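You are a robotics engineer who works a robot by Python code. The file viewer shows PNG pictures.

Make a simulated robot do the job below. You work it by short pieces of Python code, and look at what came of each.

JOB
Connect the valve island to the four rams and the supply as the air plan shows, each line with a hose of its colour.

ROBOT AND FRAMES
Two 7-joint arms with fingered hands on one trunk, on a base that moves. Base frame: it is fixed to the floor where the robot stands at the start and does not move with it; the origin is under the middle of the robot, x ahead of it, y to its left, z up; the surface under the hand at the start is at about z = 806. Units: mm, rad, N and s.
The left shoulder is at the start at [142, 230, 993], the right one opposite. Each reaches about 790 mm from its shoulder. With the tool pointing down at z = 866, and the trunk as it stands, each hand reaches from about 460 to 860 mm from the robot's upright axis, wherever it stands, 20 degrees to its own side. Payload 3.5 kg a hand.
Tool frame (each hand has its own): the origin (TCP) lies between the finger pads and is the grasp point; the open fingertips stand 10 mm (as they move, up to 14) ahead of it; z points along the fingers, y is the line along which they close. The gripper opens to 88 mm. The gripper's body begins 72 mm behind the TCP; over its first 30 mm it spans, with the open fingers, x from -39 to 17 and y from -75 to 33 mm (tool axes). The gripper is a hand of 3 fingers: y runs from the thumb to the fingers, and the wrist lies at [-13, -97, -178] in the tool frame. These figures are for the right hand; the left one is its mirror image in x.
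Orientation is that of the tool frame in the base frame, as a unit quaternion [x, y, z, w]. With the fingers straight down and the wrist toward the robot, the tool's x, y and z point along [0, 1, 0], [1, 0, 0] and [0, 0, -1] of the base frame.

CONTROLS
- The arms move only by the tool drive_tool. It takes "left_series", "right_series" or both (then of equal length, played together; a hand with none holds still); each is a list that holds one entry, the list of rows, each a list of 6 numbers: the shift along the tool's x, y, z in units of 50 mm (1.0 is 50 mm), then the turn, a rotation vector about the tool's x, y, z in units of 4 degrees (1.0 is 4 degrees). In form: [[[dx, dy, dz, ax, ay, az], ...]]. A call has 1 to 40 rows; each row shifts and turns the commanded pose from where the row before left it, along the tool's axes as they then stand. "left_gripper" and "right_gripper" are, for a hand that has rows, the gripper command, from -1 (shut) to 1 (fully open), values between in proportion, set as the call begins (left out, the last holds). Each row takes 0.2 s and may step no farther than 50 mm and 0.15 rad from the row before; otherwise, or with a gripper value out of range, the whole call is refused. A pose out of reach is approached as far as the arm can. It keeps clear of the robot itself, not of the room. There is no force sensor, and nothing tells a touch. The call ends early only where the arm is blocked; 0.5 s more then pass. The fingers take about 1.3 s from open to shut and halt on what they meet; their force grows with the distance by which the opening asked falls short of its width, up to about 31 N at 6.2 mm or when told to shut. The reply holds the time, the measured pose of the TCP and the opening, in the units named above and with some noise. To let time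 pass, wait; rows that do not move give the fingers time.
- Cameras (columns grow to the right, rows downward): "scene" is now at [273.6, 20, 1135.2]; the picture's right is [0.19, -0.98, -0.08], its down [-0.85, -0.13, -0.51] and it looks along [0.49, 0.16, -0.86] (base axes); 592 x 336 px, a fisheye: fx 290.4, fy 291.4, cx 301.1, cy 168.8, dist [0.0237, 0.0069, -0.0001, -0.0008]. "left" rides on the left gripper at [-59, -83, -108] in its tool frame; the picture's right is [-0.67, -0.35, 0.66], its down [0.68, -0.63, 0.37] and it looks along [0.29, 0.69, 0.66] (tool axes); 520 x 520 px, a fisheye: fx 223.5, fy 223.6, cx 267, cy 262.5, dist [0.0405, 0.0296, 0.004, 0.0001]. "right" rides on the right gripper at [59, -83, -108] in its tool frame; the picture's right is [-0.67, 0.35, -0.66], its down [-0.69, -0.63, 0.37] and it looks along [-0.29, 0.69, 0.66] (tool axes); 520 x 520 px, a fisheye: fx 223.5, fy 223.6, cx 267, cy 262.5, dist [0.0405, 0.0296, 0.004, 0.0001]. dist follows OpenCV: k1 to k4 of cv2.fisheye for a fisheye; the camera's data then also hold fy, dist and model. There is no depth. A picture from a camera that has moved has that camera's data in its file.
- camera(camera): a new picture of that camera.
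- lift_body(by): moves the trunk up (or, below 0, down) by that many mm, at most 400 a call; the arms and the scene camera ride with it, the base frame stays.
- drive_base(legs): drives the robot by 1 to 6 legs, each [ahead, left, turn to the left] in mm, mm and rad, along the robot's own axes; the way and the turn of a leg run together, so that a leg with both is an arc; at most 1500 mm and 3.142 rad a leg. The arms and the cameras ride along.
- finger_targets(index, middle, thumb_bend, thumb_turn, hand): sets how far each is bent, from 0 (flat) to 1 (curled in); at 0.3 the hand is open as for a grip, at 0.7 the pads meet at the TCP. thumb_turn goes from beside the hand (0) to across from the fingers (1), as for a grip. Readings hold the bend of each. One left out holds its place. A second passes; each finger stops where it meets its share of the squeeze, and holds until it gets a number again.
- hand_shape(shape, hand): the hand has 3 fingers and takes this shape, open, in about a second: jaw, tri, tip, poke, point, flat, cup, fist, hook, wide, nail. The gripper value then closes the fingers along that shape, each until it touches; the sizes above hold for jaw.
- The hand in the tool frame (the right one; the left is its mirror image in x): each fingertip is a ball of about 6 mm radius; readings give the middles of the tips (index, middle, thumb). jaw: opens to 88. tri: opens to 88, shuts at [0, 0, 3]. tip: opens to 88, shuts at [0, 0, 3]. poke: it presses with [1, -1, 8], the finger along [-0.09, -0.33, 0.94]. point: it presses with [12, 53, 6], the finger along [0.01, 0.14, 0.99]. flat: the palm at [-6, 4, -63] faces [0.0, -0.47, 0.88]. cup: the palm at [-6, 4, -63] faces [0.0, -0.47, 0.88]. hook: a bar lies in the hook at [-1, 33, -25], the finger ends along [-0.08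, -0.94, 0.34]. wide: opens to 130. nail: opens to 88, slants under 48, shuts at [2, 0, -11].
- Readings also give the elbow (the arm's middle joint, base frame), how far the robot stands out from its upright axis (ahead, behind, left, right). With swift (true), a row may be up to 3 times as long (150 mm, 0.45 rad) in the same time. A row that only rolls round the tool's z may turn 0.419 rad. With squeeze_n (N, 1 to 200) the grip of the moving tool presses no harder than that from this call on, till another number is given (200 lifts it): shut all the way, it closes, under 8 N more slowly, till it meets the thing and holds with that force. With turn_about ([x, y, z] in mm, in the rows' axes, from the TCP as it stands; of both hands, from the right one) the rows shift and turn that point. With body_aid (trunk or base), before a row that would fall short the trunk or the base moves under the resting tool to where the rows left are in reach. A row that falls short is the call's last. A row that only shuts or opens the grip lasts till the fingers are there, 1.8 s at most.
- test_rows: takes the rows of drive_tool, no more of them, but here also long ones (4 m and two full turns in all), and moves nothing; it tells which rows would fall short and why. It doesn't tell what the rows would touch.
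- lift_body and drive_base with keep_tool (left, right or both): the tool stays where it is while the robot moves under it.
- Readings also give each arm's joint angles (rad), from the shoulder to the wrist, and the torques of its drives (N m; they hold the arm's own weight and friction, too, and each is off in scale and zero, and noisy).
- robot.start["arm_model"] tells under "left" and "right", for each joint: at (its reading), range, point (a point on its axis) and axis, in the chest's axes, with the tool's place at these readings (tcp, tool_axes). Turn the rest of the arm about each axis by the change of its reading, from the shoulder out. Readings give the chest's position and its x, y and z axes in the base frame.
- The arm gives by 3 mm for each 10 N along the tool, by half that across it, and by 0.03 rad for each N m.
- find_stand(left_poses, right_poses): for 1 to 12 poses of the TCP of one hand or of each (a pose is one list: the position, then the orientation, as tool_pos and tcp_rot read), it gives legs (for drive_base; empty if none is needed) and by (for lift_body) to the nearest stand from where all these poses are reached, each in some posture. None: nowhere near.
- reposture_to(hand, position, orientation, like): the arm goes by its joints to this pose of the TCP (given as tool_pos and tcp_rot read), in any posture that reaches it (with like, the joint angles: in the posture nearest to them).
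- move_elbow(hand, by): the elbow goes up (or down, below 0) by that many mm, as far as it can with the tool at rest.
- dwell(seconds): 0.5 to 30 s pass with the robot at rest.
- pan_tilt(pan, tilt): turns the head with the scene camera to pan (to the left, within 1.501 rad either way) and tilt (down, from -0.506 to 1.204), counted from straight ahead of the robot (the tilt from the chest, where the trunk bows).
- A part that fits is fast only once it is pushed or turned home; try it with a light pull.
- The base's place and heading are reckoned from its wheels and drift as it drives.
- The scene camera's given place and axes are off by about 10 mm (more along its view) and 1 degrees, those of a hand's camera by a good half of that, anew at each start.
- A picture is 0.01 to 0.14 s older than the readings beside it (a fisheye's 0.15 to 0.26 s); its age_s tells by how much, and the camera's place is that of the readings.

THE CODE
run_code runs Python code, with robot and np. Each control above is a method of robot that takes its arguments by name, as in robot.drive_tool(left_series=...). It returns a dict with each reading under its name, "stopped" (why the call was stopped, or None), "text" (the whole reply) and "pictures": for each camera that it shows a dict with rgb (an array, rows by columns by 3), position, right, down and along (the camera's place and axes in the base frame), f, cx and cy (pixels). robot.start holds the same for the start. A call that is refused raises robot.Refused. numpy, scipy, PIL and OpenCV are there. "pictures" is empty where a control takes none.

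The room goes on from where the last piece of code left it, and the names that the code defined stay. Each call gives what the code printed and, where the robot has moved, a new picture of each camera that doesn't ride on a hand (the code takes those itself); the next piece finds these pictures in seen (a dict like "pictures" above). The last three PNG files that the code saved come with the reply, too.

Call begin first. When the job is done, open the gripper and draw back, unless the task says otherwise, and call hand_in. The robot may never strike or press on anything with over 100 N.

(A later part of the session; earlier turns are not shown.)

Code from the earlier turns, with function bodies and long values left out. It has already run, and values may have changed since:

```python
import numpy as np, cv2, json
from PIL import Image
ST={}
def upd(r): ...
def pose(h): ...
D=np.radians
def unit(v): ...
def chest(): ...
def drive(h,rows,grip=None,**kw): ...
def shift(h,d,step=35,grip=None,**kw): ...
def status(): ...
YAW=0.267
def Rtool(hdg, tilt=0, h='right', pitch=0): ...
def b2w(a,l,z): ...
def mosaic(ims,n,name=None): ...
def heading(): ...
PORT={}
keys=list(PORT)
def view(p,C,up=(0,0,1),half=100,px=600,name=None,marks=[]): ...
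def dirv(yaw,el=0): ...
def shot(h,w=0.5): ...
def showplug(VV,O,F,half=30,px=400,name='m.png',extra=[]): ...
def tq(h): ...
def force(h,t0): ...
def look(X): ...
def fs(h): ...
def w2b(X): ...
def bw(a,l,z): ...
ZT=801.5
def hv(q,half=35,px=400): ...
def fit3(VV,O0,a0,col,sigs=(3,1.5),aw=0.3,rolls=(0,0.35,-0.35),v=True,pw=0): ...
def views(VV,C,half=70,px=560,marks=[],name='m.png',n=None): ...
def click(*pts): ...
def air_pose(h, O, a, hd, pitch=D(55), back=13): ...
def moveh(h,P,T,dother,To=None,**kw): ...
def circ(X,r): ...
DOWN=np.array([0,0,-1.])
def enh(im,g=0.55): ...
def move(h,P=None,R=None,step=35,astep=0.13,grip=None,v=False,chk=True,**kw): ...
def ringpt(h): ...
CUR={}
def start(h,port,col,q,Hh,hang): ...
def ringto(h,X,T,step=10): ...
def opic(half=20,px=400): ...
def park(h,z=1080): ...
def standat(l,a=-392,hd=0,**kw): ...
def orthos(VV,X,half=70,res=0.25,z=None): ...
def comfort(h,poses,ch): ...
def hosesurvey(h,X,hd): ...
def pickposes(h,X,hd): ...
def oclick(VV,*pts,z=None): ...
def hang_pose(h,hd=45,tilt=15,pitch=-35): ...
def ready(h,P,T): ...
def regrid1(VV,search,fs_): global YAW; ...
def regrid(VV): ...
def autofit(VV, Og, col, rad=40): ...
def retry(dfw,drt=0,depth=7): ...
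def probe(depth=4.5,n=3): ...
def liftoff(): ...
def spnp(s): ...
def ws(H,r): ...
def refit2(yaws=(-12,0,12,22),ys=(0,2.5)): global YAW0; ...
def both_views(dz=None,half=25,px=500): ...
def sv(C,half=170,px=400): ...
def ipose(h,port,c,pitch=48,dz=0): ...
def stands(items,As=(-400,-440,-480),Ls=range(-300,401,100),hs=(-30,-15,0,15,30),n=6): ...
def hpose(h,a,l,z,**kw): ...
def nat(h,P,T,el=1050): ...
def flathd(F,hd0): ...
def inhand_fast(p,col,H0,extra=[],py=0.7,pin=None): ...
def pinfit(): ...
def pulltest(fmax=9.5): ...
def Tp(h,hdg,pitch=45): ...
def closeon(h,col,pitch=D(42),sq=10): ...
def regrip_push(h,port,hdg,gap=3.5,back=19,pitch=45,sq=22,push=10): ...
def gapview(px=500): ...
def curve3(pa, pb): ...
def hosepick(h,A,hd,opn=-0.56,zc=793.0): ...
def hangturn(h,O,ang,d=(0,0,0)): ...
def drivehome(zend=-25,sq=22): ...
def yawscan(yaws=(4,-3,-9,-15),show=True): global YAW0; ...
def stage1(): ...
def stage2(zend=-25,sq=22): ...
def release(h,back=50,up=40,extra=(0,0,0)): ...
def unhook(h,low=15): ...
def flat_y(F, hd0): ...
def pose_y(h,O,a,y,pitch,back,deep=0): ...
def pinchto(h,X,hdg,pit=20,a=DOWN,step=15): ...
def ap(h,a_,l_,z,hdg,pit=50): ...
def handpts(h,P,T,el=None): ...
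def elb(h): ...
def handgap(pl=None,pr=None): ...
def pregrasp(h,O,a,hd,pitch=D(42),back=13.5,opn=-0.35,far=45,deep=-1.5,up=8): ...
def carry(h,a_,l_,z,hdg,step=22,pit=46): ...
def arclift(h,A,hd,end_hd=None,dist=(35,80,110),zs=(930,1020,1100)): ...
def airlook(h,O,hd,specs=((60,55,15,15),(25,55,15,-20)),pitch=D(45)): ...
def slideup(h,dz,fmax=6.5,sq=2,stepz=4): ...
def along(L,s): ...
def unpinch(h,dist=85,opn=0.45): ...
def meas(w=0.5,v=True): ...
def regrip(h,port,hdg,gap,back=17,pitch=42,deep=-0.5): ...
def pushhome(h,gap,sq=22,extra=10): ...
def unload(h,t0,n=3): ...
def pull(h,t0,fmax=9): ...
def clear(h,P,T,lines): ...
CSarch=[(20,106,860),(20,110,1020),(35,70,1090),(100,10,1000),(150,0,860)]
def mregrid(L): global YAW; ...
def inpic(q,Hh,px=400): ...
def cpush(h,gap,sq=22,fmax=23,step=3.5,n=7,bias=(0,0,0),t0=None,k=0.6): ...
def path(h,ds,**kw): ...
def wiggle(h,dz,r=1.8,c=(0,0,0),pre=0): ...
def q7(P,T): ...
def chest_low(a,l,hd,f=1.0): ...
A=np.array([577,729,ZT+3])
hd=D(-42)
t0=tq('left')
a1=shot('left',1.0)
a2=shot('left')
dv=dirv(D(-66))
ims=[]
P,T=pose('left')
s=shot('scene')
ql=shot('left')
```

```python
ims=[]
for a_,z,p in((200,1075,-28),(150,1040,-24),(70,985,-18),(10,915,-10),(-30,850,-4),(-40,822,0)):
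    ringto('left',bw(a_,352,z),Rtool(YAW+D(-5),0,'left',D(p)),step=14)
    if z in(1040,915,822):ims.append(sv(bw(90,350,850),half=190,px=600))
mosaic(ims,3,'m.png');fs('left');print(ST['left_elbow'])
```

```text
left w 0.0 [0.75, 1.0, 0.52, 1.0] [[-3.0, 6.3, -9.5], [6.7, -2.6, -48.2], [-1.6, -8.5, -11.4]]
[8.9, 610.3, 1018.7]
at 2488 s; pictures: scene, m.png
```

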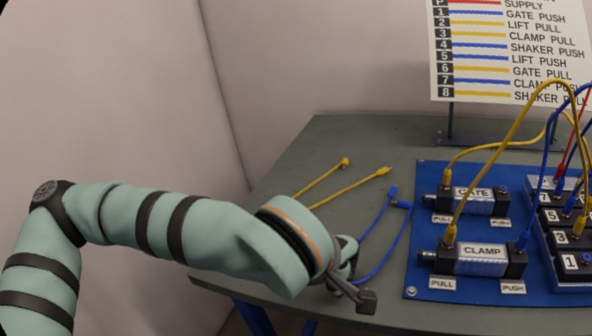

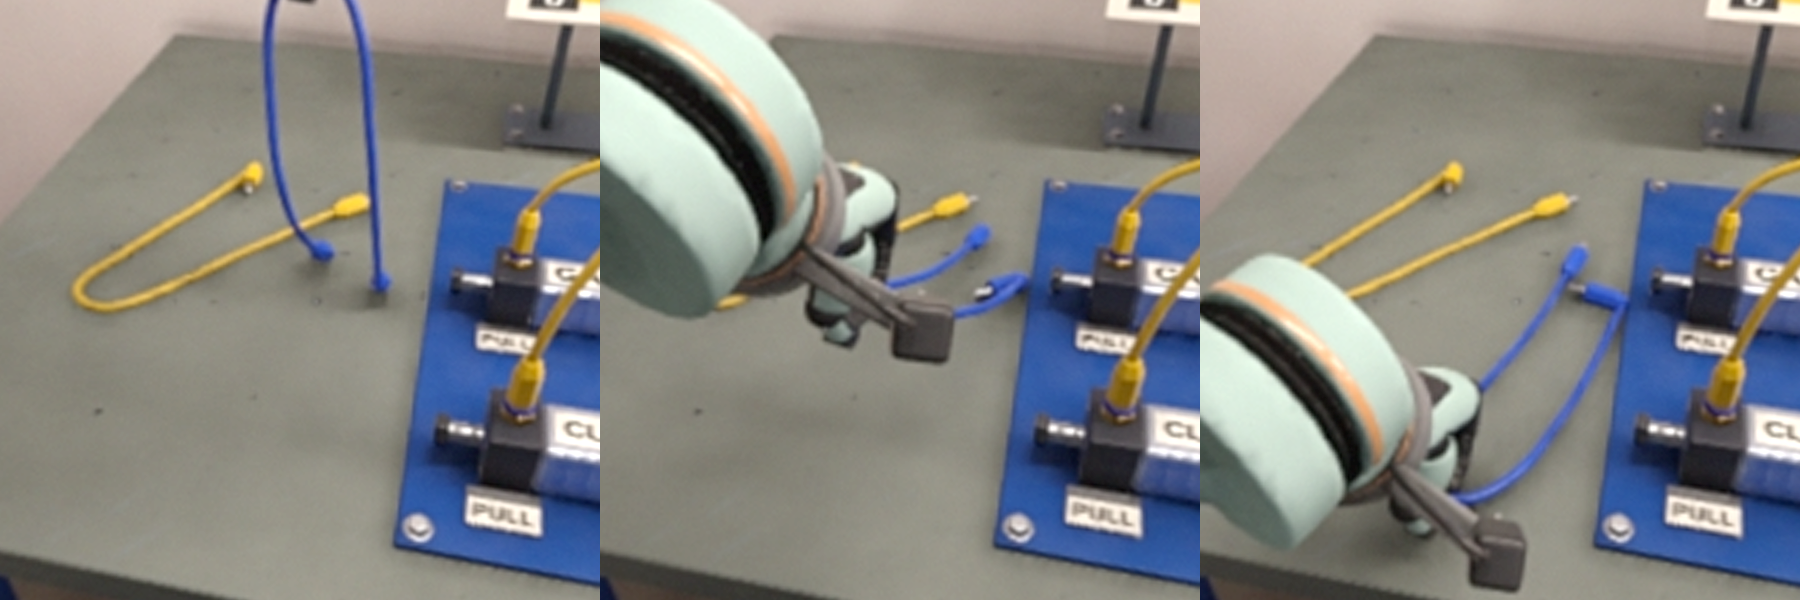

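```python
shift('left',[0,0,-5],step=4);drive('left',[[0]*6],-0.35);shift('left',[0,0,45],step=10);ql=shot('left')
move('left',bw(-60,470,980),Rtool(YAW+D(-15),0,'left',D(-15)))
r=upd(robot.lift_body(by=120));print(r['stopped'])
X=bw(-40,352,ZT)
C=stands([('right',pickposes('right',X,YAW+D(5)))],As=(-520,-580,-640),Ls=(300,400),hs=(0,15),n=5)
for c_ in (118,125,132):
    print(c_);C=stands([('left',[ipose('left','GS',c_,pitch=55),ipose('left','GS',c_,dz=40,pitch=55)]),('right',[hpose('right',165,110,1130,hd=10,tilt=0,pitch=-30)])],As=(-400,-450),Ls=(200,300,400),hs=(-30,-15,0,15),n=3)
orthos([ql],X,half=80,res=0.25);status()
```

```text
None
(0.0, -520, 300, 0, [0])
(0.0, -580, 300, 0, [0])
(0.0, -580, 400, 0, [0])
(0.0, -640, 400, 0, [0])
(0.045, -640, 300, 15, [0])
118
(0.045, -400, 200, -15, [0, 0])
(0.045, -450, 200, -15, [0, 0])
(np.float64(0.04778268455108267), -400, 300, -15, [0.0, 0.0])
125
(0.045, -400, 200, -15, [0, 0])
(0.045, -450, 200, -15, [0, 0])
(np.float64(0.04778268455108267), -400, 300, -15, [0.0, 0.0])
132
(np.float64(0.022063281912635027), -450, 200, 0, [0.02, 0.0])
(0.045, -450, 200, -15, [0, 0])
(0.045, -450, 300, -15, [0, 0])
clock 2495.8; robot x, y, heading [-242.5, 100.2, 0.266]; chest position [-212.1, 105.7, 1106.9]; trunk travel left (down, up) [-186.0, 269.0]; stands out [561.0, 258.0, 575.0, 576.0]; 
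left [194.0, 472.8, 1097.6] [0.694, 0.708, 0.092, 0.095] w 28.9 q [1.393, 1.614, -0.761, 2.157, 1.672, -1.271, 1.171] el [-181.3, 638.2, 1180.6]
right [218.2, -43.3, 1167.0] [0.384, 0.906, 0.163, 0.07] w 27.9 q [1.272, 2.215, -0.565, 2.32, 2.313, -0.792, 0.45] el [-73.2, -369.8, 1254.1]
at 2496 s; pictures: scene, m.png
```

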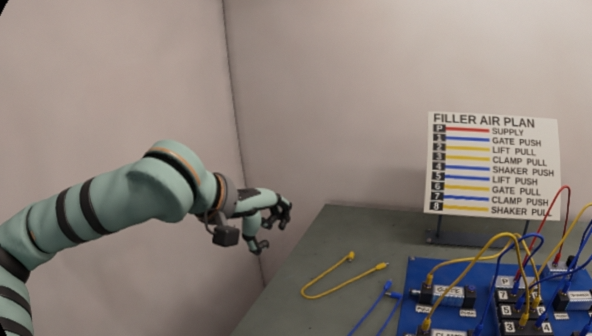

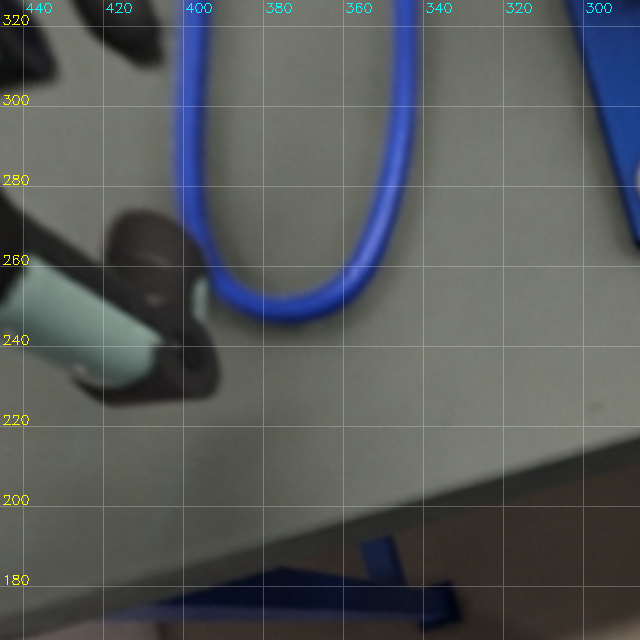

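```python
move('left',bw(-60,470,1100),Rtool(YAW+D(5),0,'left',D(-15)))
standat(370,a=-600);look(bw(60,330,850))
X=np.array([249,374,ZT]);hd=D(3)
upd(robot.hand_shape(shape='nail',hand='right'))
nat('right',bw(-110,300,1000),Rtool(hd,0,'right',D(-10)))
VV=hosesurvey('right',X,hd);orthos(VV,X+[25,0,0],half=70,res=0.22);print(handgap(),ST['right_elbow'])
```

```text
base [-295.3, 225.7, 0.283] want [-296.52, 227.87, 0.28]
nat err 0.0005 [ 1.5  0.7 -0.9  2.1  1.9 -2.8  2.8]
right like [1.46, 0.67, -0.92, 2.13, 1.94, -2.81, 2.83] got [1.576, 0.75, -1.035, 2.155, 1.874, -2.597, 2.763] [192.5 296.5 999.9]
(248, np.int64(6), np.int64(2)) [123.5, -13.9, 978.0]
at 2508 s; pictures: scene, m.png
```

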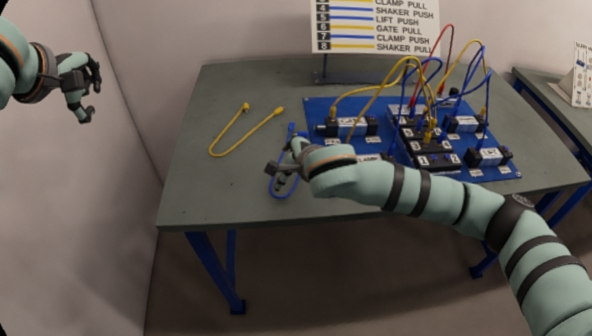

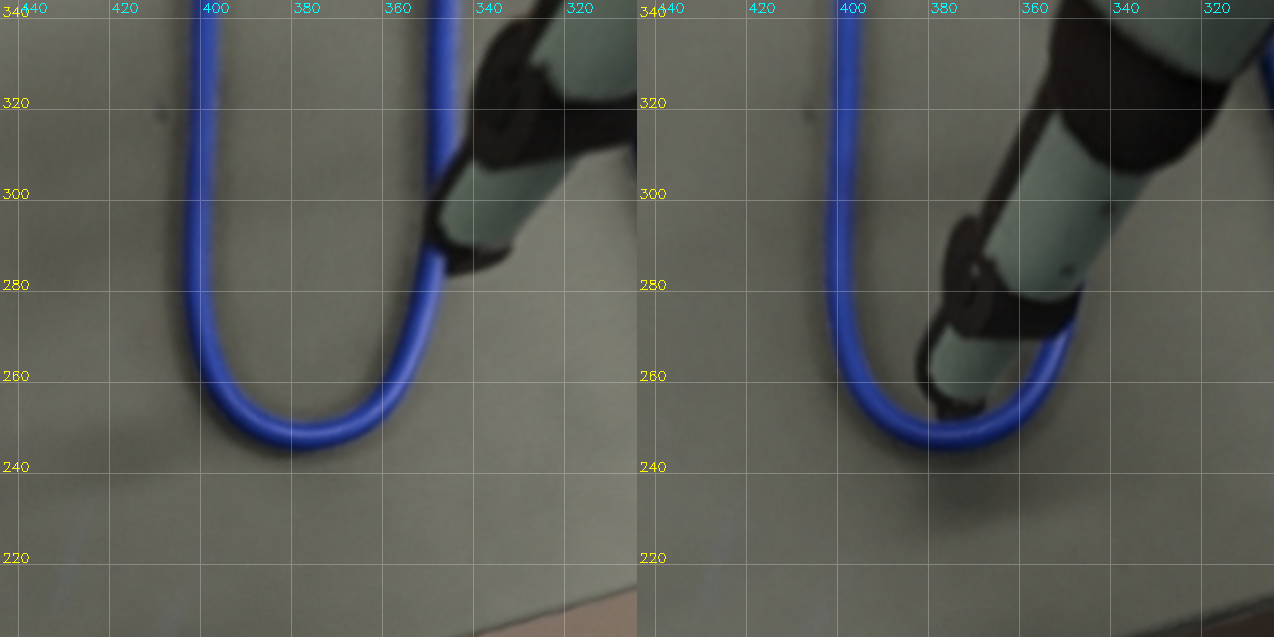

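```python
A=np.array([248.3,375.5,ZT+3]);hd=D(3)
ims=hosepick('right',A,hd,opn=-0.54,zc=792.5);mosaic(ims,3,'m.png');
```

```text
down [ -0.4  -0.6 795.2] F [-1.2  0.7 -5.3]
right w 2.1 [0.75, 0.94, 0.5, 1.0] [[4.1, 4.9, -9.4], [-8.0, -2.8, -40.5], [1.9, -10.0, -10.7]]
right w 0.6 [0.75, 1.0, 0.5, 1.0] [[2.7, 5.0, -10.5], [-8.2, -1.8, -48.7], [1.9, -10.0, -10.7]]
at 2518 s; pictures: scene, m.png
```

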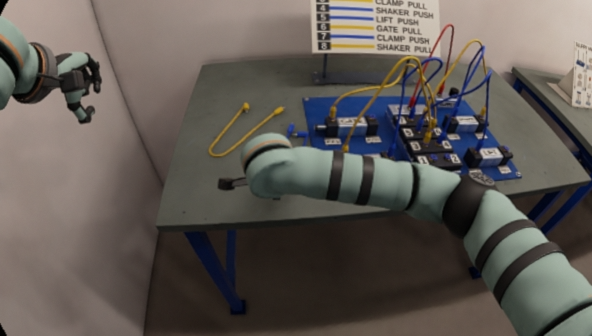

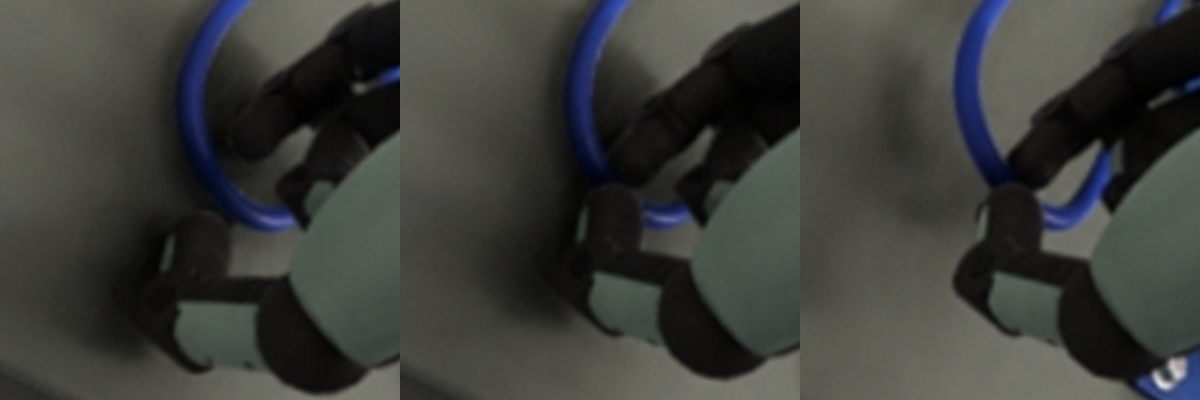

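```python
drive('right',[[0]*6],-1,squeeze_n=16);fs('right')
dv=dirv(D(2));ims=[];look(bw(80,330,900))
for d,z,f in((25,890,0.25),(70,970,0.55),(120,1040,0.85),(140,1075,1),(140,1140,1)):
    T=Rtool(hd+D(25*f),0,'right',D(-22*f));ringto('right',np.array([A[0],A[1],z])+d*dv+[0,20*f,0],T,step=12)
fs('right');upd(robot.dwell(seconds=1))
Image.fromarray(sv(bw(90,330,980),half=220,px=600)).save('m.png')
gp=air_pose('left',bw(75,320,895),DOWN,YAW+D(-115),D(45))
C=stands([('left',[gp,ipose('left','GS',122,pitch=60),ipose('left','GS',122,dz=40,pitch=55)]),('right',[hpose('right',95,300,1140,hd=45,tilt=0,pitch=-20),hpose('right',180,87,1110,hd=45,tilt=0,pitch=-20)])],As=(-410,-460),Ls=(150,225,300,375),hs=(-30,-15,0),n=6)
print(handgap(pl=gp,pr=hpose('right',95,300,1140,hd=45,tilt=0,pitch=-20)),handgap(pl=ipose('left','GS',122,pitch=60),pr=hpose('right',180,87,1110,hd=45,tilt=0,pitch=-20)))
```

```text
right w 0.0 [0.75, 1.0, 0.5, 1.0] [[2.7, 5.0, -10.5], [-8.2, -1.8, -48.7], [1.9, -10.0, -10.7]]
right w 0.1 [0.75, 1.0, 0.51, 1.0] [[3.6, 4.6, -10.2], [-6.8, -2.0, -50.2], [1.9, -10.0, -10.7]]
(np.float64(0.2273498249085394), -410, 150, 0, [0.21, 0.01])
(np.float64(0.2528751153566713), -460, 150, 0, [0.22, 0.04])
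(np.float64(0.28036687534311705), -410, 225, 0, [0.28, 0.0])
(np.float64(0.5704012019286231), -460, 225, -15, [0.3, 0.22])
(np.float64(0.6154296433273573), -460, 300, -15, [0.31, 0.26])
(np.float64(0.621204759040871), -410, 375, -15, [0.56, 0.01])
(122, np.int64(1), np.int64(6)) (93, np.int64(8), np.int64(4))
at 2530 s; pictures: scene, m.png
```

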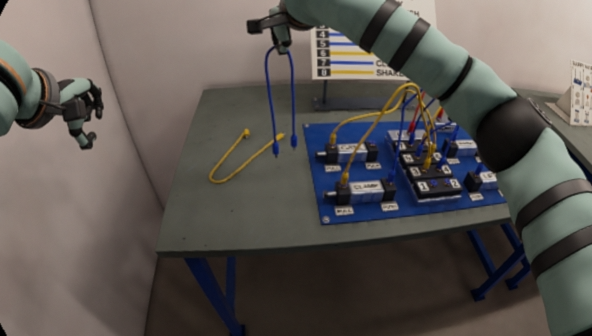

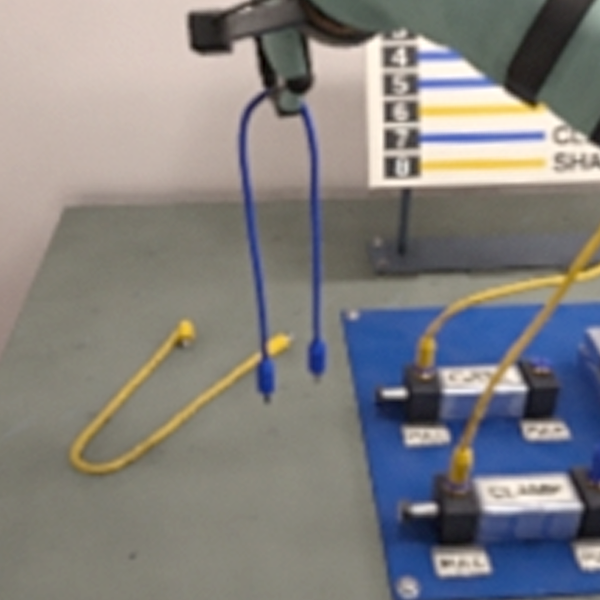

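```python
move('left',b2w(430,380,1080),Rtool(heading()-D(20),0,'left',D(-15)))
move('right',*hpose('right',100,330,1145,hd=40,tilt=0,pitch=-20),step=12)
print(w2b(ST['right_elbow']),ST['right_elbow'][2])
upd(robot.move_elbow(hand='right',by=float(np.clip(1200-ST['right_elbow'][2],0,250))));print(w2b(ST['right_elbow']),ST['right_elbow'][2]);fs('right')
standat(230,a=-440,hd=-5,keep_tool='right');print(ST['stopped'],w2b(ST['right_elbow']),ST['right_elbow'][2]);fs('right')
look(bw(120,220,900))
```

```text
[-215.1   74.9    0. ] 1138.8
[-226.8   58.5    0. ] 1198.7
right w 0.1 [0.75, 1.0, 0.51, 1.0] [[3.6, 4.6, -10.2], [-6.8, -2.0, -50.2], [1.9, -10.0, -10.7]]
base [-101.5, 137.4, 0.194] want [-103.97, 137.73, 0.19]
None [-100.2  -39.5    0. ] 1258.3
right w 0.1 [0.75, 1.0, 0.51, 1.0] [[3.6, 4.6, -10.2], [-6.8, -2.0, -50.2], [1.9, -10.0, -10.7]]
at 2540 s; pictures: scene
```

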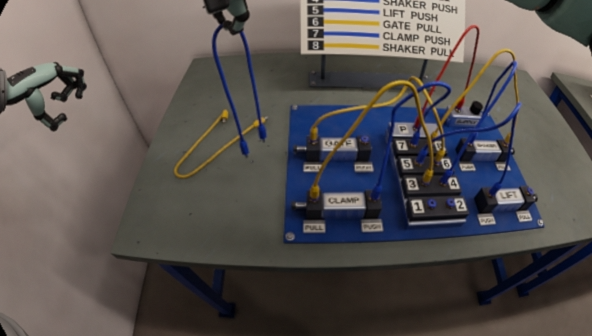

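```python
upd(robot.hand_shape(shape='tri',hand='left'));drive('left',[[0]*6],-0.35,squeeze_n=10)
nat('left',*ap('left',-10,440,1000,-100,48),el=1100)
move('left',*ap('left',10,400,915,-105,45))
ql=shot('left');qr=shot('right');s=shot('scene')
views([s,ql,qr],bw(120,190,880),half=220,px=660,marks=[circ(PORT[k],5) for k in keys]);print(w2b(ST['left_elbow']),ST['left_elbow'][2])
```

```text
nat err 0.0002 [ 0.1  1.5  0.4  2.4  2.1 -1.  -0.8]
left like [0.09, 1.51, 0.36, 2.39, 2.07, -1.01, -0.82] got [0.099, 1.48, 0.36, 2.403, 2.065, -1.035, -0.803] [ 249.8  459.  1014.4]
[-262.2  744.8    0. ] 1028.9
at 2548 s; pictures: scene, m.png
```

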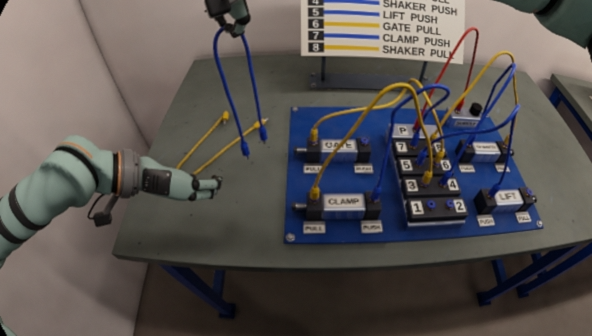

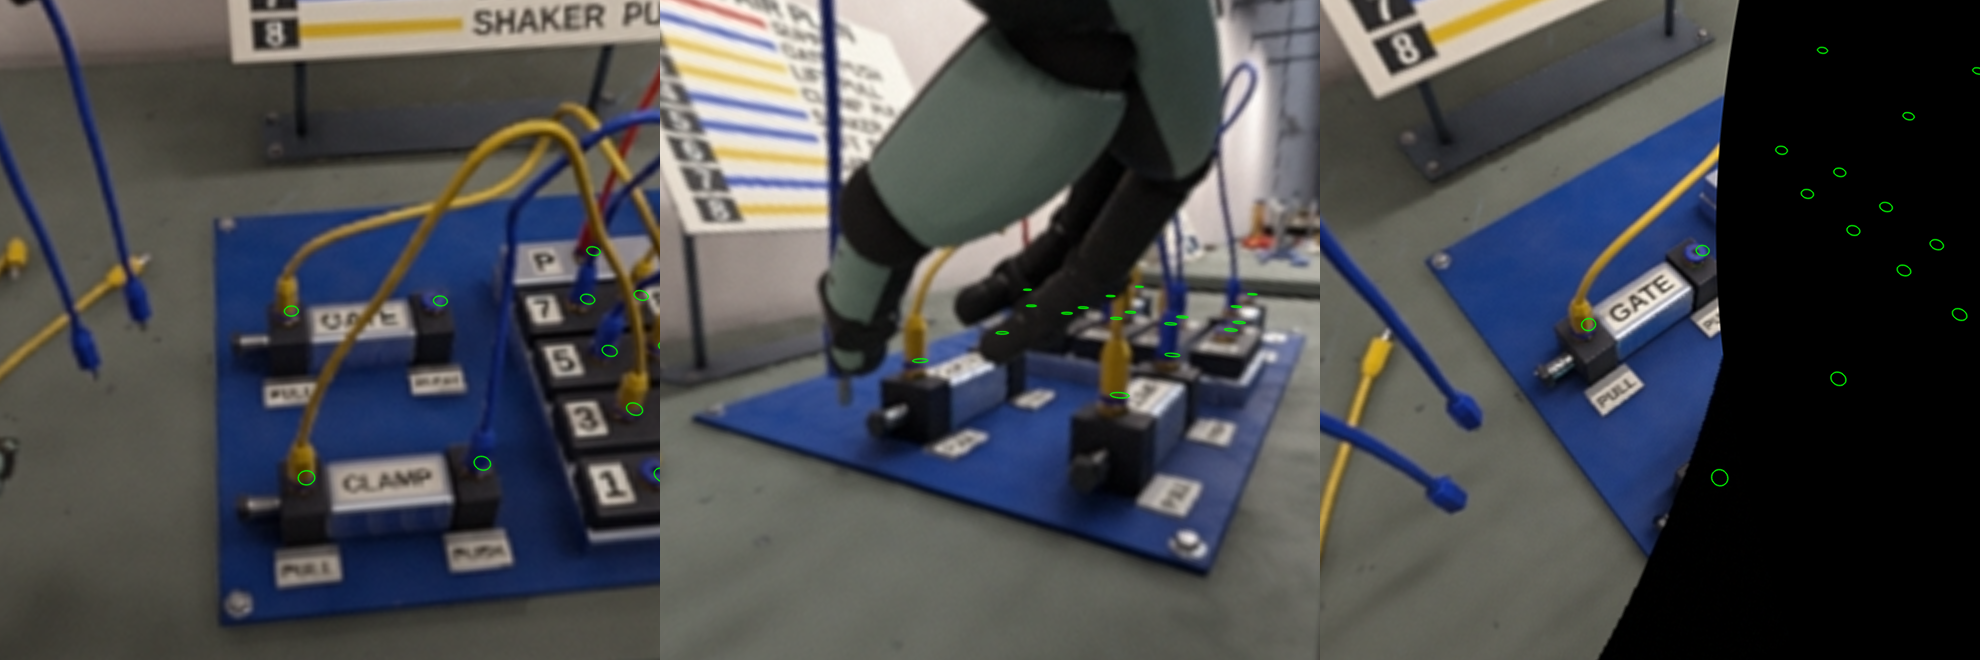

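```python
A1=click((90,366),(1453,503));A2=click((141,320),(1472,420));print(w2b(A1),A1[2],w2b(A2),A2[2],w2b(ringpt('right')))
mregrid([('GS',1695,252),('GS',437,301)][:1]+[('GL',1583,326),('CL',1114,397),('GL',915,361),('CS',1168,354)])
views([s,qr],bw(180,150,900),half=150,px=700)
```

```text
click [381.7 398.3 884.7] [0.5 0.7]
click [423.7 377.5 887.9] [0. 0.]
[ 98.9 345.7   0. ] 884.7497919861112 [133.5 314.1   0. ] 887.9090002614535 [102.  333.6   0. ]
mregrid [0.3 4.4 2.2] res 0.58 YAW 0.288
at 2548 s; pictures: m.png
```

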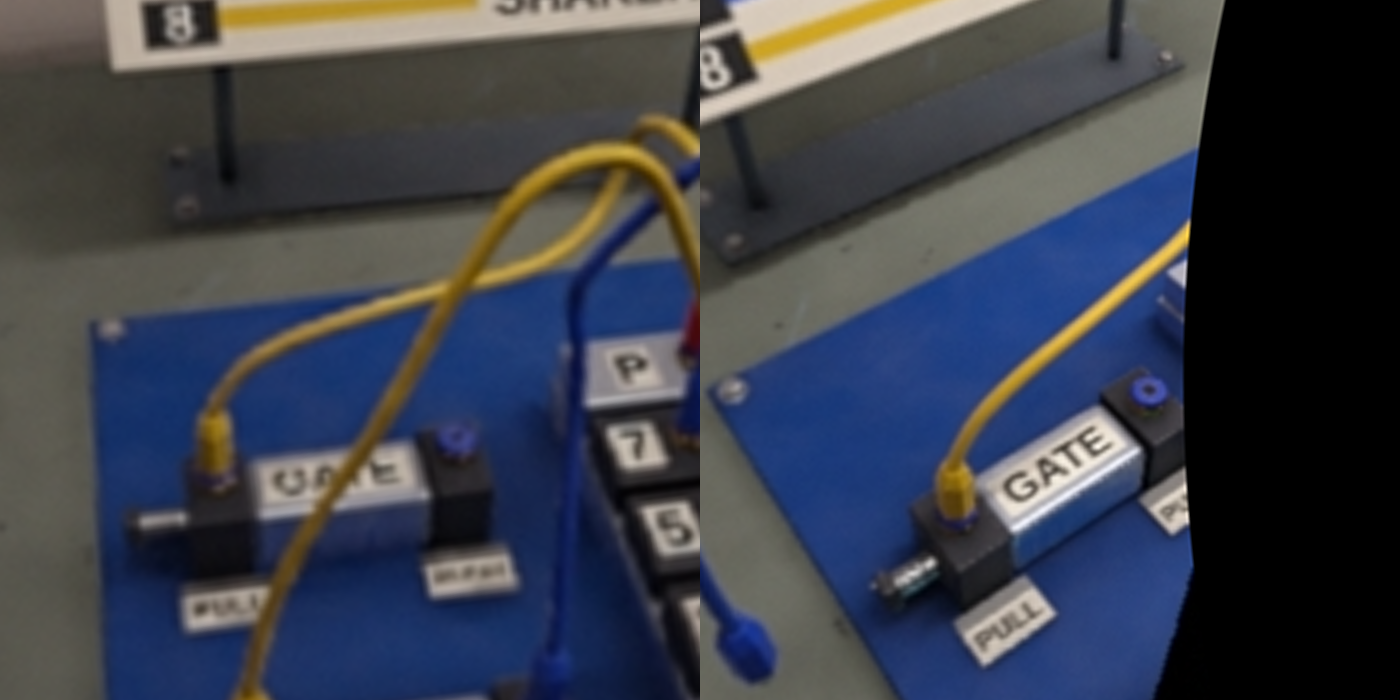

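```python
L=curve3([(225,385),(265,348),(330,322),(400,303),(440,292)],[(953,462),(975,420),(1020,375),(1080,325),(1140,273),(1188,230)])
print(w2b(A1),w2b(A2))
```

```text
[159. 205.] z 907 e 0.1
[154. 188.] z 929 e 0.1
[155. 162.] z 938 e 0.1
[161. 133.] z 939 e 0.1
[164. 116.] z 940 e 0.1
[ 98.6 341.6   0. ] [133.  309.7   0. ]
at 2548 s; pictures: none, as the robot has not moved
```

```python
move('left',*ap('left',30,420,1000,-85,40));ql=shot('left');s=shot('scene')
views([s,ql],bw(170,90,920),half=170,px=950,marks=[L])
```

```text
at 2551 s; pictures: scene, m.png
```

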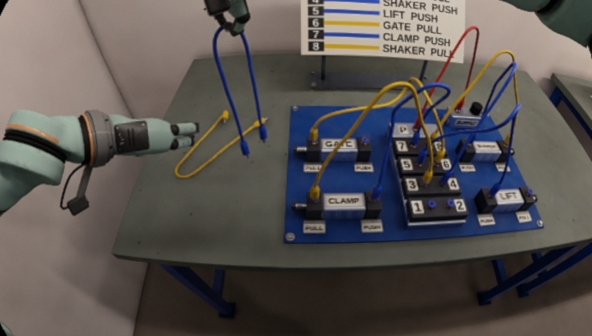

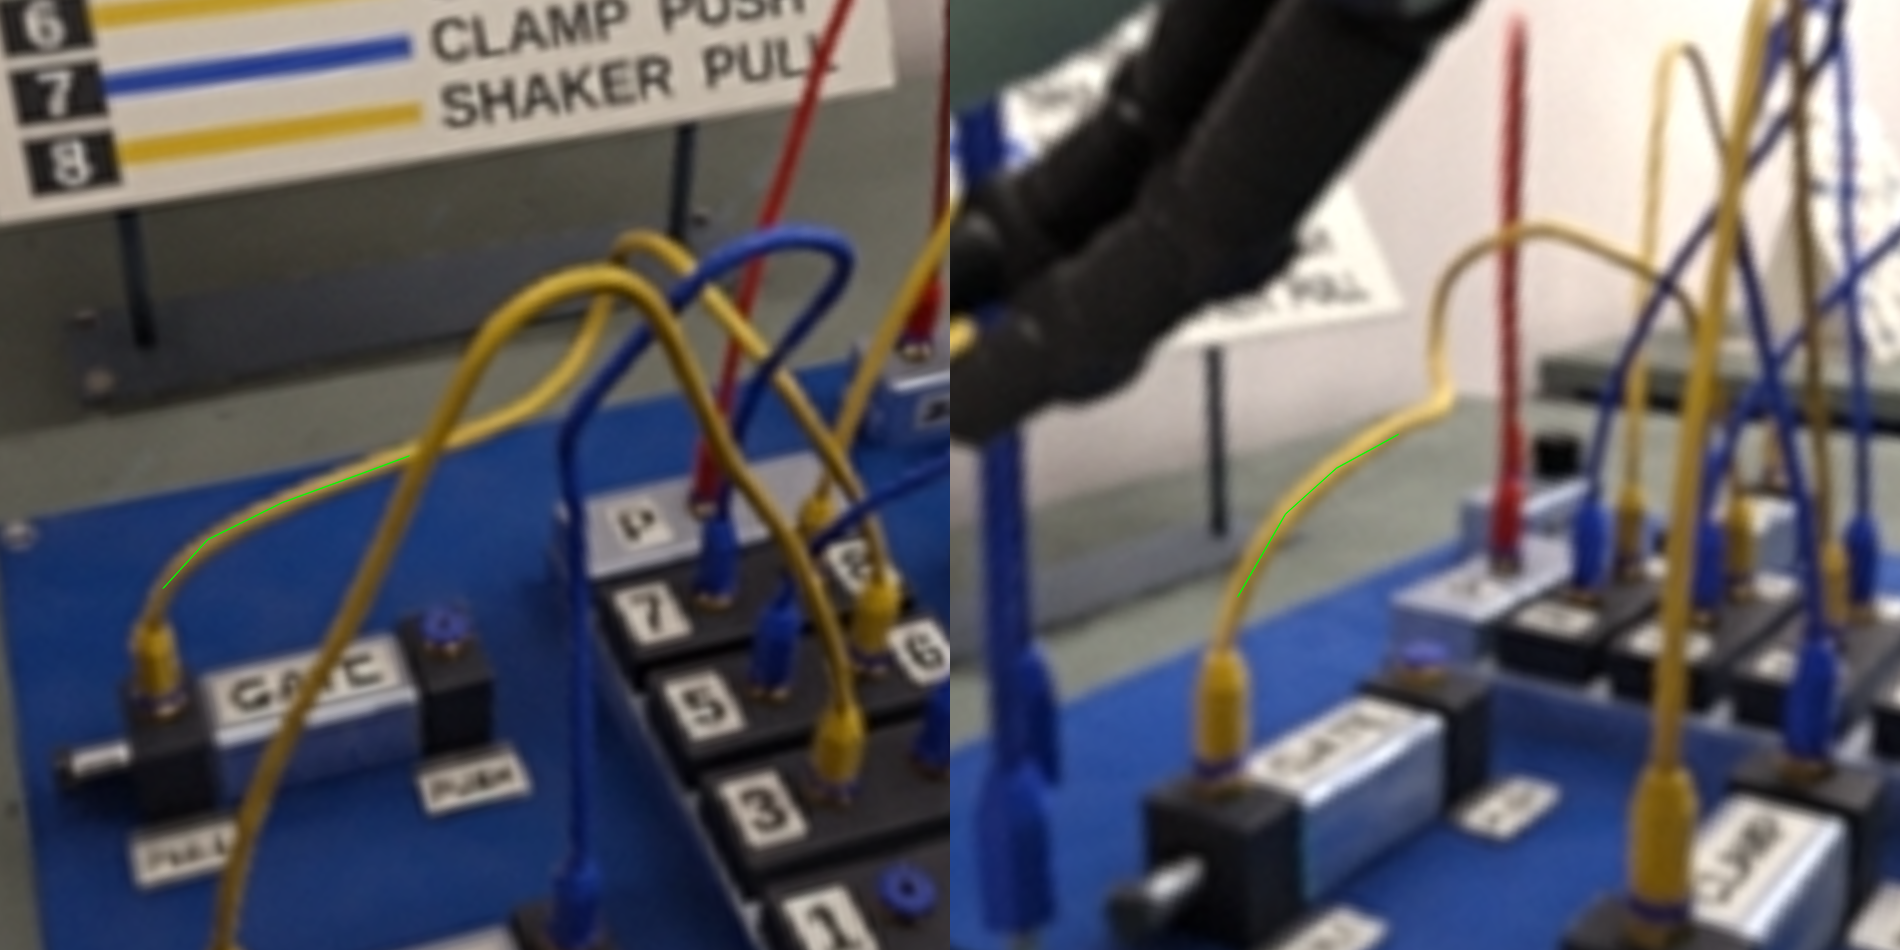

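```python
move('right',*hpose('right',190,400,1150,hd=35,tilt=0,pitch=-20),step=12)
drive('left',[[0]*6],-0.9,squeeze_n=10)
CLarch=[(20,214,860),(15,210,1000),(15,150,1090),(30,60,1000),(50,0,890)]
WP=[ap('left',40,330,930,-108,50),ap('left',85,215,920,-112,55),ap('left',110,140,915,-115,65),ap('left',150,115,915,-115,70),ap('left',205,110,915,-115,70)]
for p in WP:print(clear('left',*p,[CLarch,CSarch]),handgap(pl=p)[0],'%.2f'%comfort('left',[p],chest())[0])
```

```text
[64, 166] 108 0.59
[2, 57] 70 0.03
[38, 34] 66 0.00
[68, 52] 56 0.11
[121, 68] 24 1.90
at 2555 s; pictures: scene
```

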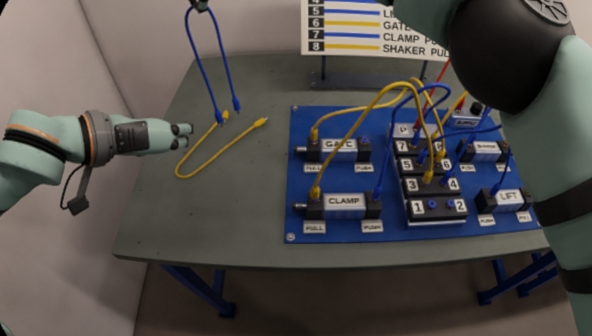

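```python
shift('right',[0,0,35],step=10)
WP=[ap('left',60,330,930,-105,50),ap('left',100,225,920,-105,52),ap('left',110,140,915,-110,62),ap('left',150,115,912,-108,66),ap('left',200,110,912,-105,66)]
for p in WP:print(clear('left',*p,[CLarch,CSarch]),handgap(pl=p)[0],'%.2f'%comfort('left',[p],chest())[0])
for p in WP[:3]:move('left',*p,step=20)
t0=tq('left');ims=[sv(bw(160,110,920),half=150,px=500)]
for p in WP[3:]:move('left',*p,step=8);print(force('left',t0))
upd(robot.dwell(seconds=4));ims.append(sv(bw(160,110,920),half=150,px=500))
move('left',*WP[2],step=10);upd(robot.dwell(seconds=3));ims.append(sv(bw(160,110,920),half=150,px=500));ql=shot('left')
ims.append(enh(view(ql,bw(170,110,910),half=110,px=500),0.7));mosaic(ims,4,'m.png');
```

```text
[62, 163] 126 0.46
[14, 70] 104 0.06
[28, 31] 101 0.00
[48, 49] 87 0.00
[91, 64] 67 0.38
[ 1.5 -2.3  0.1]
[-0.8  0.2  1.9]
at 2577 s; pictures: scene, m.png
```

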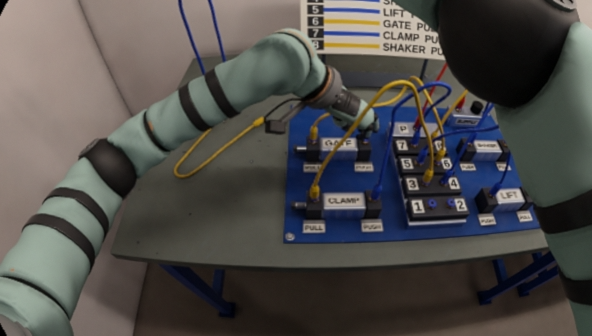

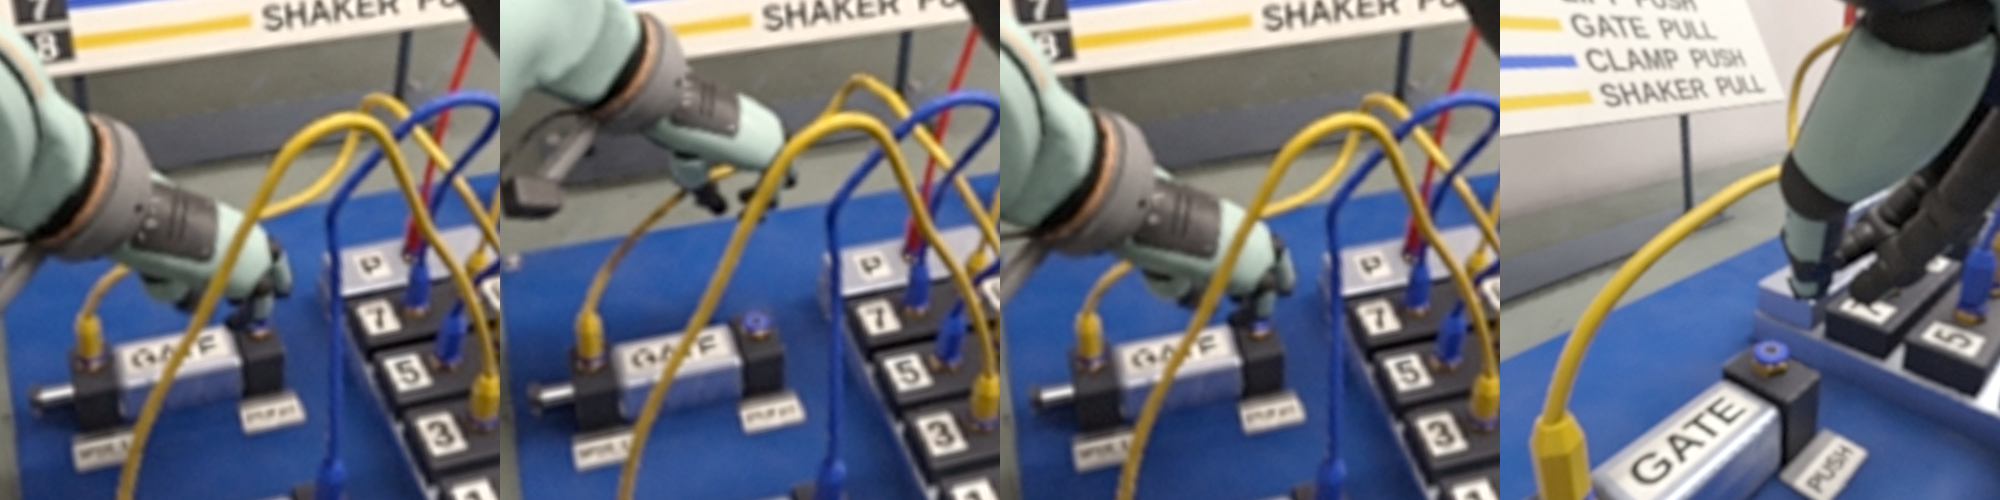

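```python
move('left',*WP[1],step=20);move('left',*WP[0],step=25);move('left',*ap('left',0,400,915,-110,45),grip=-0.35)
move('right',*hpose('right',100,335,1150,hd=10,tilt=0,pitch=-20),step=10);upd(robot.dwell(seconds=4))
ql=shot('left');qr=shot('right');s=shot('scene');fs('right')
views([s,ql,qr],bw(105,335,900),half=90,px=500);print(handgap())
```

```text
right w 0.1 [0.75, 1.0, 0.51, 1.0] [[3.6, 4.6, -10.2], [-6.8, -2.0, -50.2], [1.9, -10.0, -10.7]]
(158, np.int64(8), np.int64(2))
at 2589 s; pictures: scene, m.png
```

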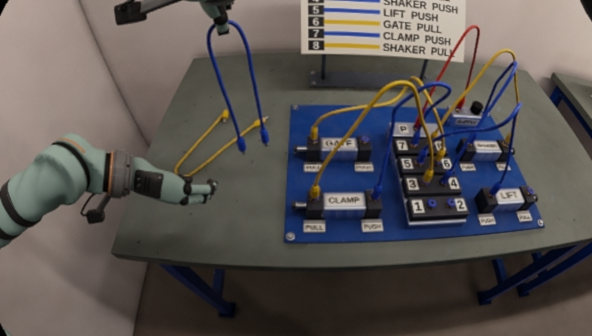

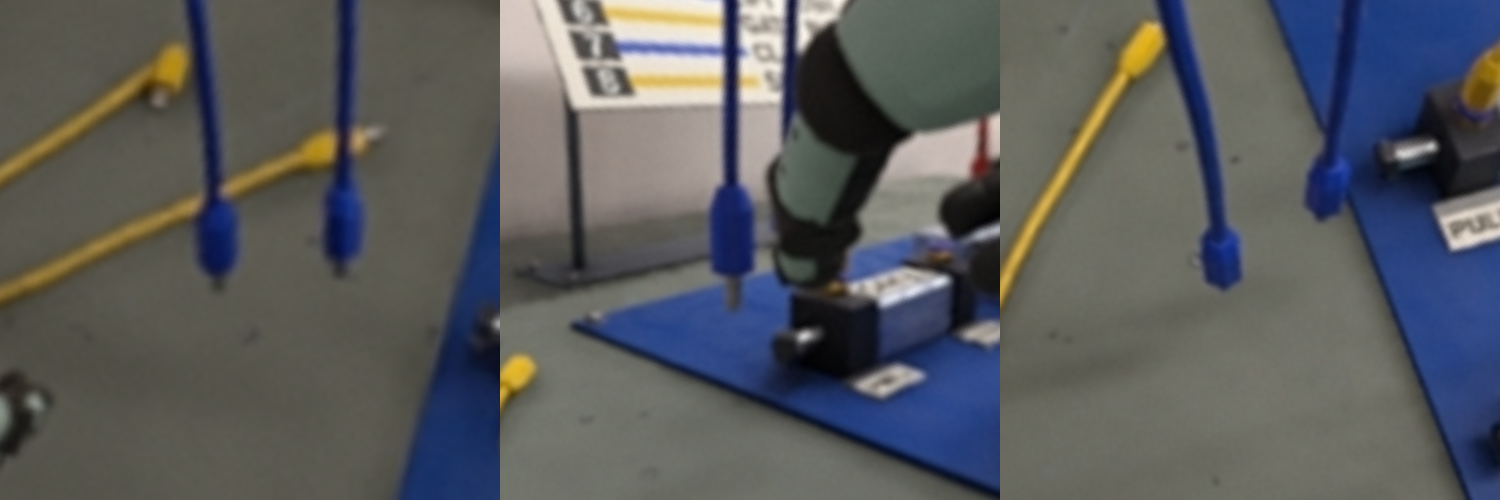

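```python
A1=click((217,270),(732,273),(1222,280));A2=click((343,258),(1324,210));print(w2b(A1),A1[2],w2b(A2),A2[2])
VV=airlook('left',A1,YAW+D(-120),specs=((65,35,8,15),(60,40,8,-18)))
views(VV,A1+[0,0,8],half=45,px=500)
```

```text
click [381.5 403.7 892.9] [1.  1.7 0.5]
click [407.8 365.6 895.6] [0.2 0.3]
[100.  346.8   0. ] 892.9276800744042 [114.4 302.8   0. ] 895.6210140987731
at 2592 s; pictures: scene, m.png
```

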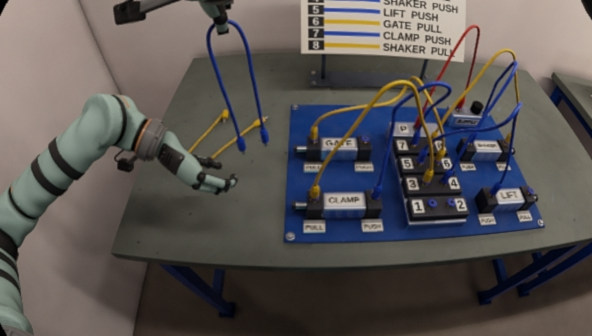

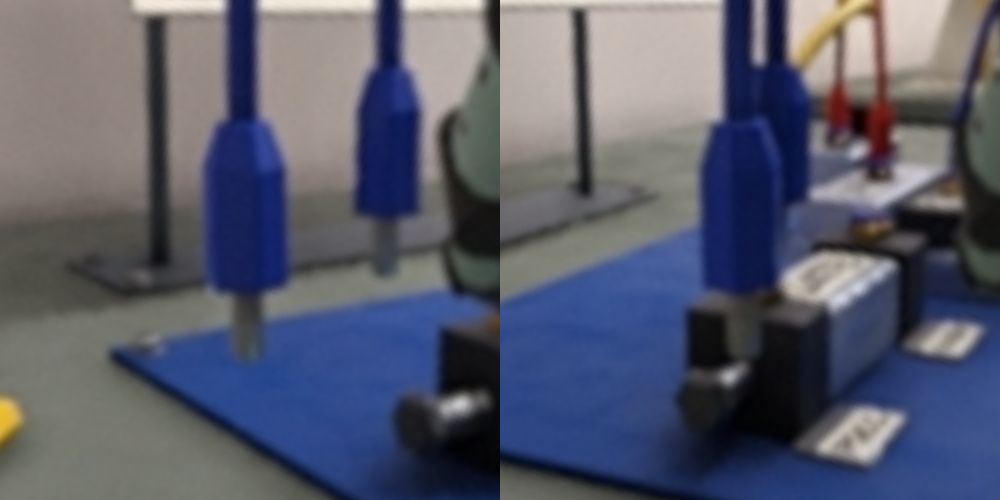

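```python
A=click((247,290),(741,290));B=click((244,122),(741,121));S_=click((248,357),(743,356))
O,F=fit3(VV,A,unit(S_-B),'bb',sigs=(1.2,),pw=0.05);print(w2b(O));showplug(VV,O,F);hd=flathd(F,YAW+D(-122))
```

```text
click [383.8 403.6 892.8] [0.1 0.1]
click [383.  404.3 923.9] [0.1 0.2]
click [383.4 403.5 880.1] [0.1 0.1]
fit3 [383.3 403.8 894.8] a [0.04, -0.03, -1.0] score 30.9
[101.7 346.4   0. ]
flat heading -110
at 2592 s; pictures: m.png
```

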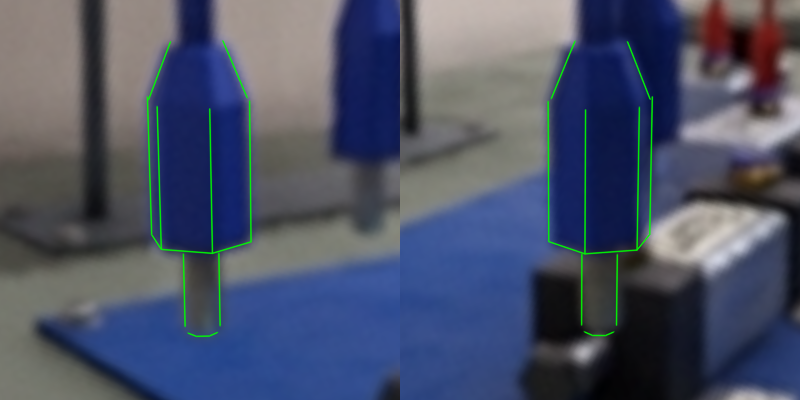

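```python
im=pregrasp('left',O,F[0],hd,pitch=D(38),back=14.5,deep=-1.2)
q,Hh=closeon('left','bb',pitch=D(45))
mosaic([im,inpic(q,Hh)],2,'m.png');
```

```text
hand gap [148, 133]
grasp err [ 0.2  0.9 -0.1] n 0
left w 6.8 [0.68, 0.66, 0.66, 1.0] [[-6.9, 7.5, 4.3], [7.4, 9.3, 3.3], [-0.4, -11.4, 3.0]]
inhand along 12.2 up -4.1 y -0.0 pitch 50.5 yaw 1.5 roll 10 score 25.5 tip [-17.2  -1.4  26.5] w 5.1
at 2598 s; pictures: scene, m.png
```

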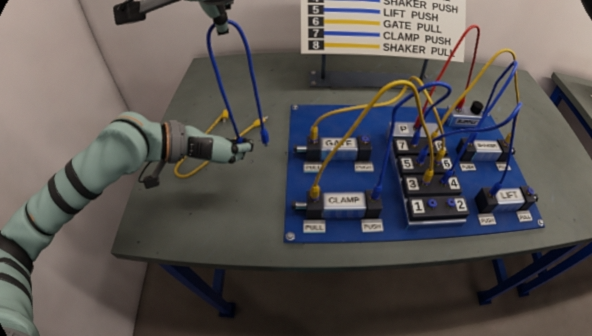

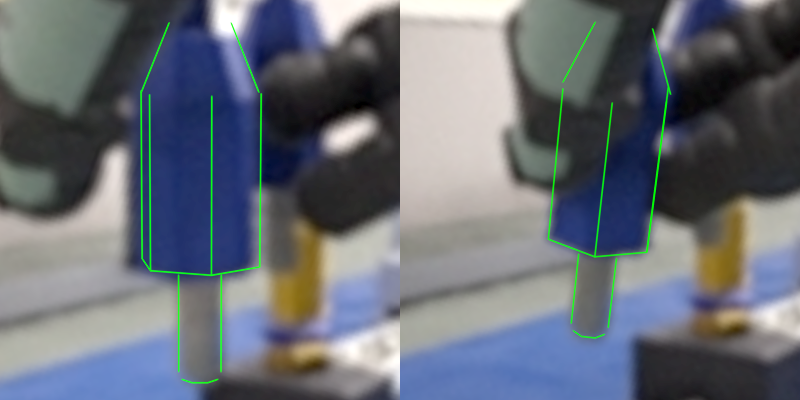

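```python
start('left','GS','bb',q,Hh,'right');YAW0=D(-4)
last=O.copy()
for wp in((103,290,895,-110,46),(103,222,895,-108,48),(118,155,895,-114,50),(148,115,890,-118,52)):
    Pn,Tn=ap('left',*wp);X_=bw(*wp[:3]);d=X_-last;last=X_;Pr,Tr=pose('right')
    print(clear('left',Pn,Tn,[CLarch,CSarch]),handgap(pl=(Pn,Tn),pr=(Pr+d,Tr))[0])
    moveh('left',Pn,Tn,d,step=14,astep=0.08)
meas();fs('left');fs('right');print(w2b(ST['right_elbow']),ST['right_elbow'][2],w2b(ringpt('right')))
qr=shot('right');X=PORT['GS']
mosaic([enh(view(CUR['q'],X+[0,0,25],half=60,px=600),0.7),enh(view(qr,X+[0,0,25],half=90,px=600),0.7),sv(X+[0,0,60],half=150,px=600)],3,'m.png');
```

```text
[43, 134] 113
[12, 70] 109
[22, 38] 106
[55, 55] 104
t2607 n1 along 11.7 up -4.1 pitch 54 yaw -4 sc 15 | lean fw -1 rt -4 | tip fw -16.0 rt 1.5 z 14.2
left w 6.2 [0.7, 0.67, 0.66, 1.0] [[-7.5, 5.2, 3.1], [6.4, 9.2, 3.6], [-0.4, -10.8, 2.4]]
right w 0.1 [0.75, 1.0, 0.51, 1.0] [[3.6, 4.6, -10.2], [-6.8, -2.0, -50.2], [1.9, -10.0, -10.7]]
[-160.8 -167.9    0. ] 1270.1 [145.7 103.1   0. ]
at 2608 s; pictures: scene, m.png
```

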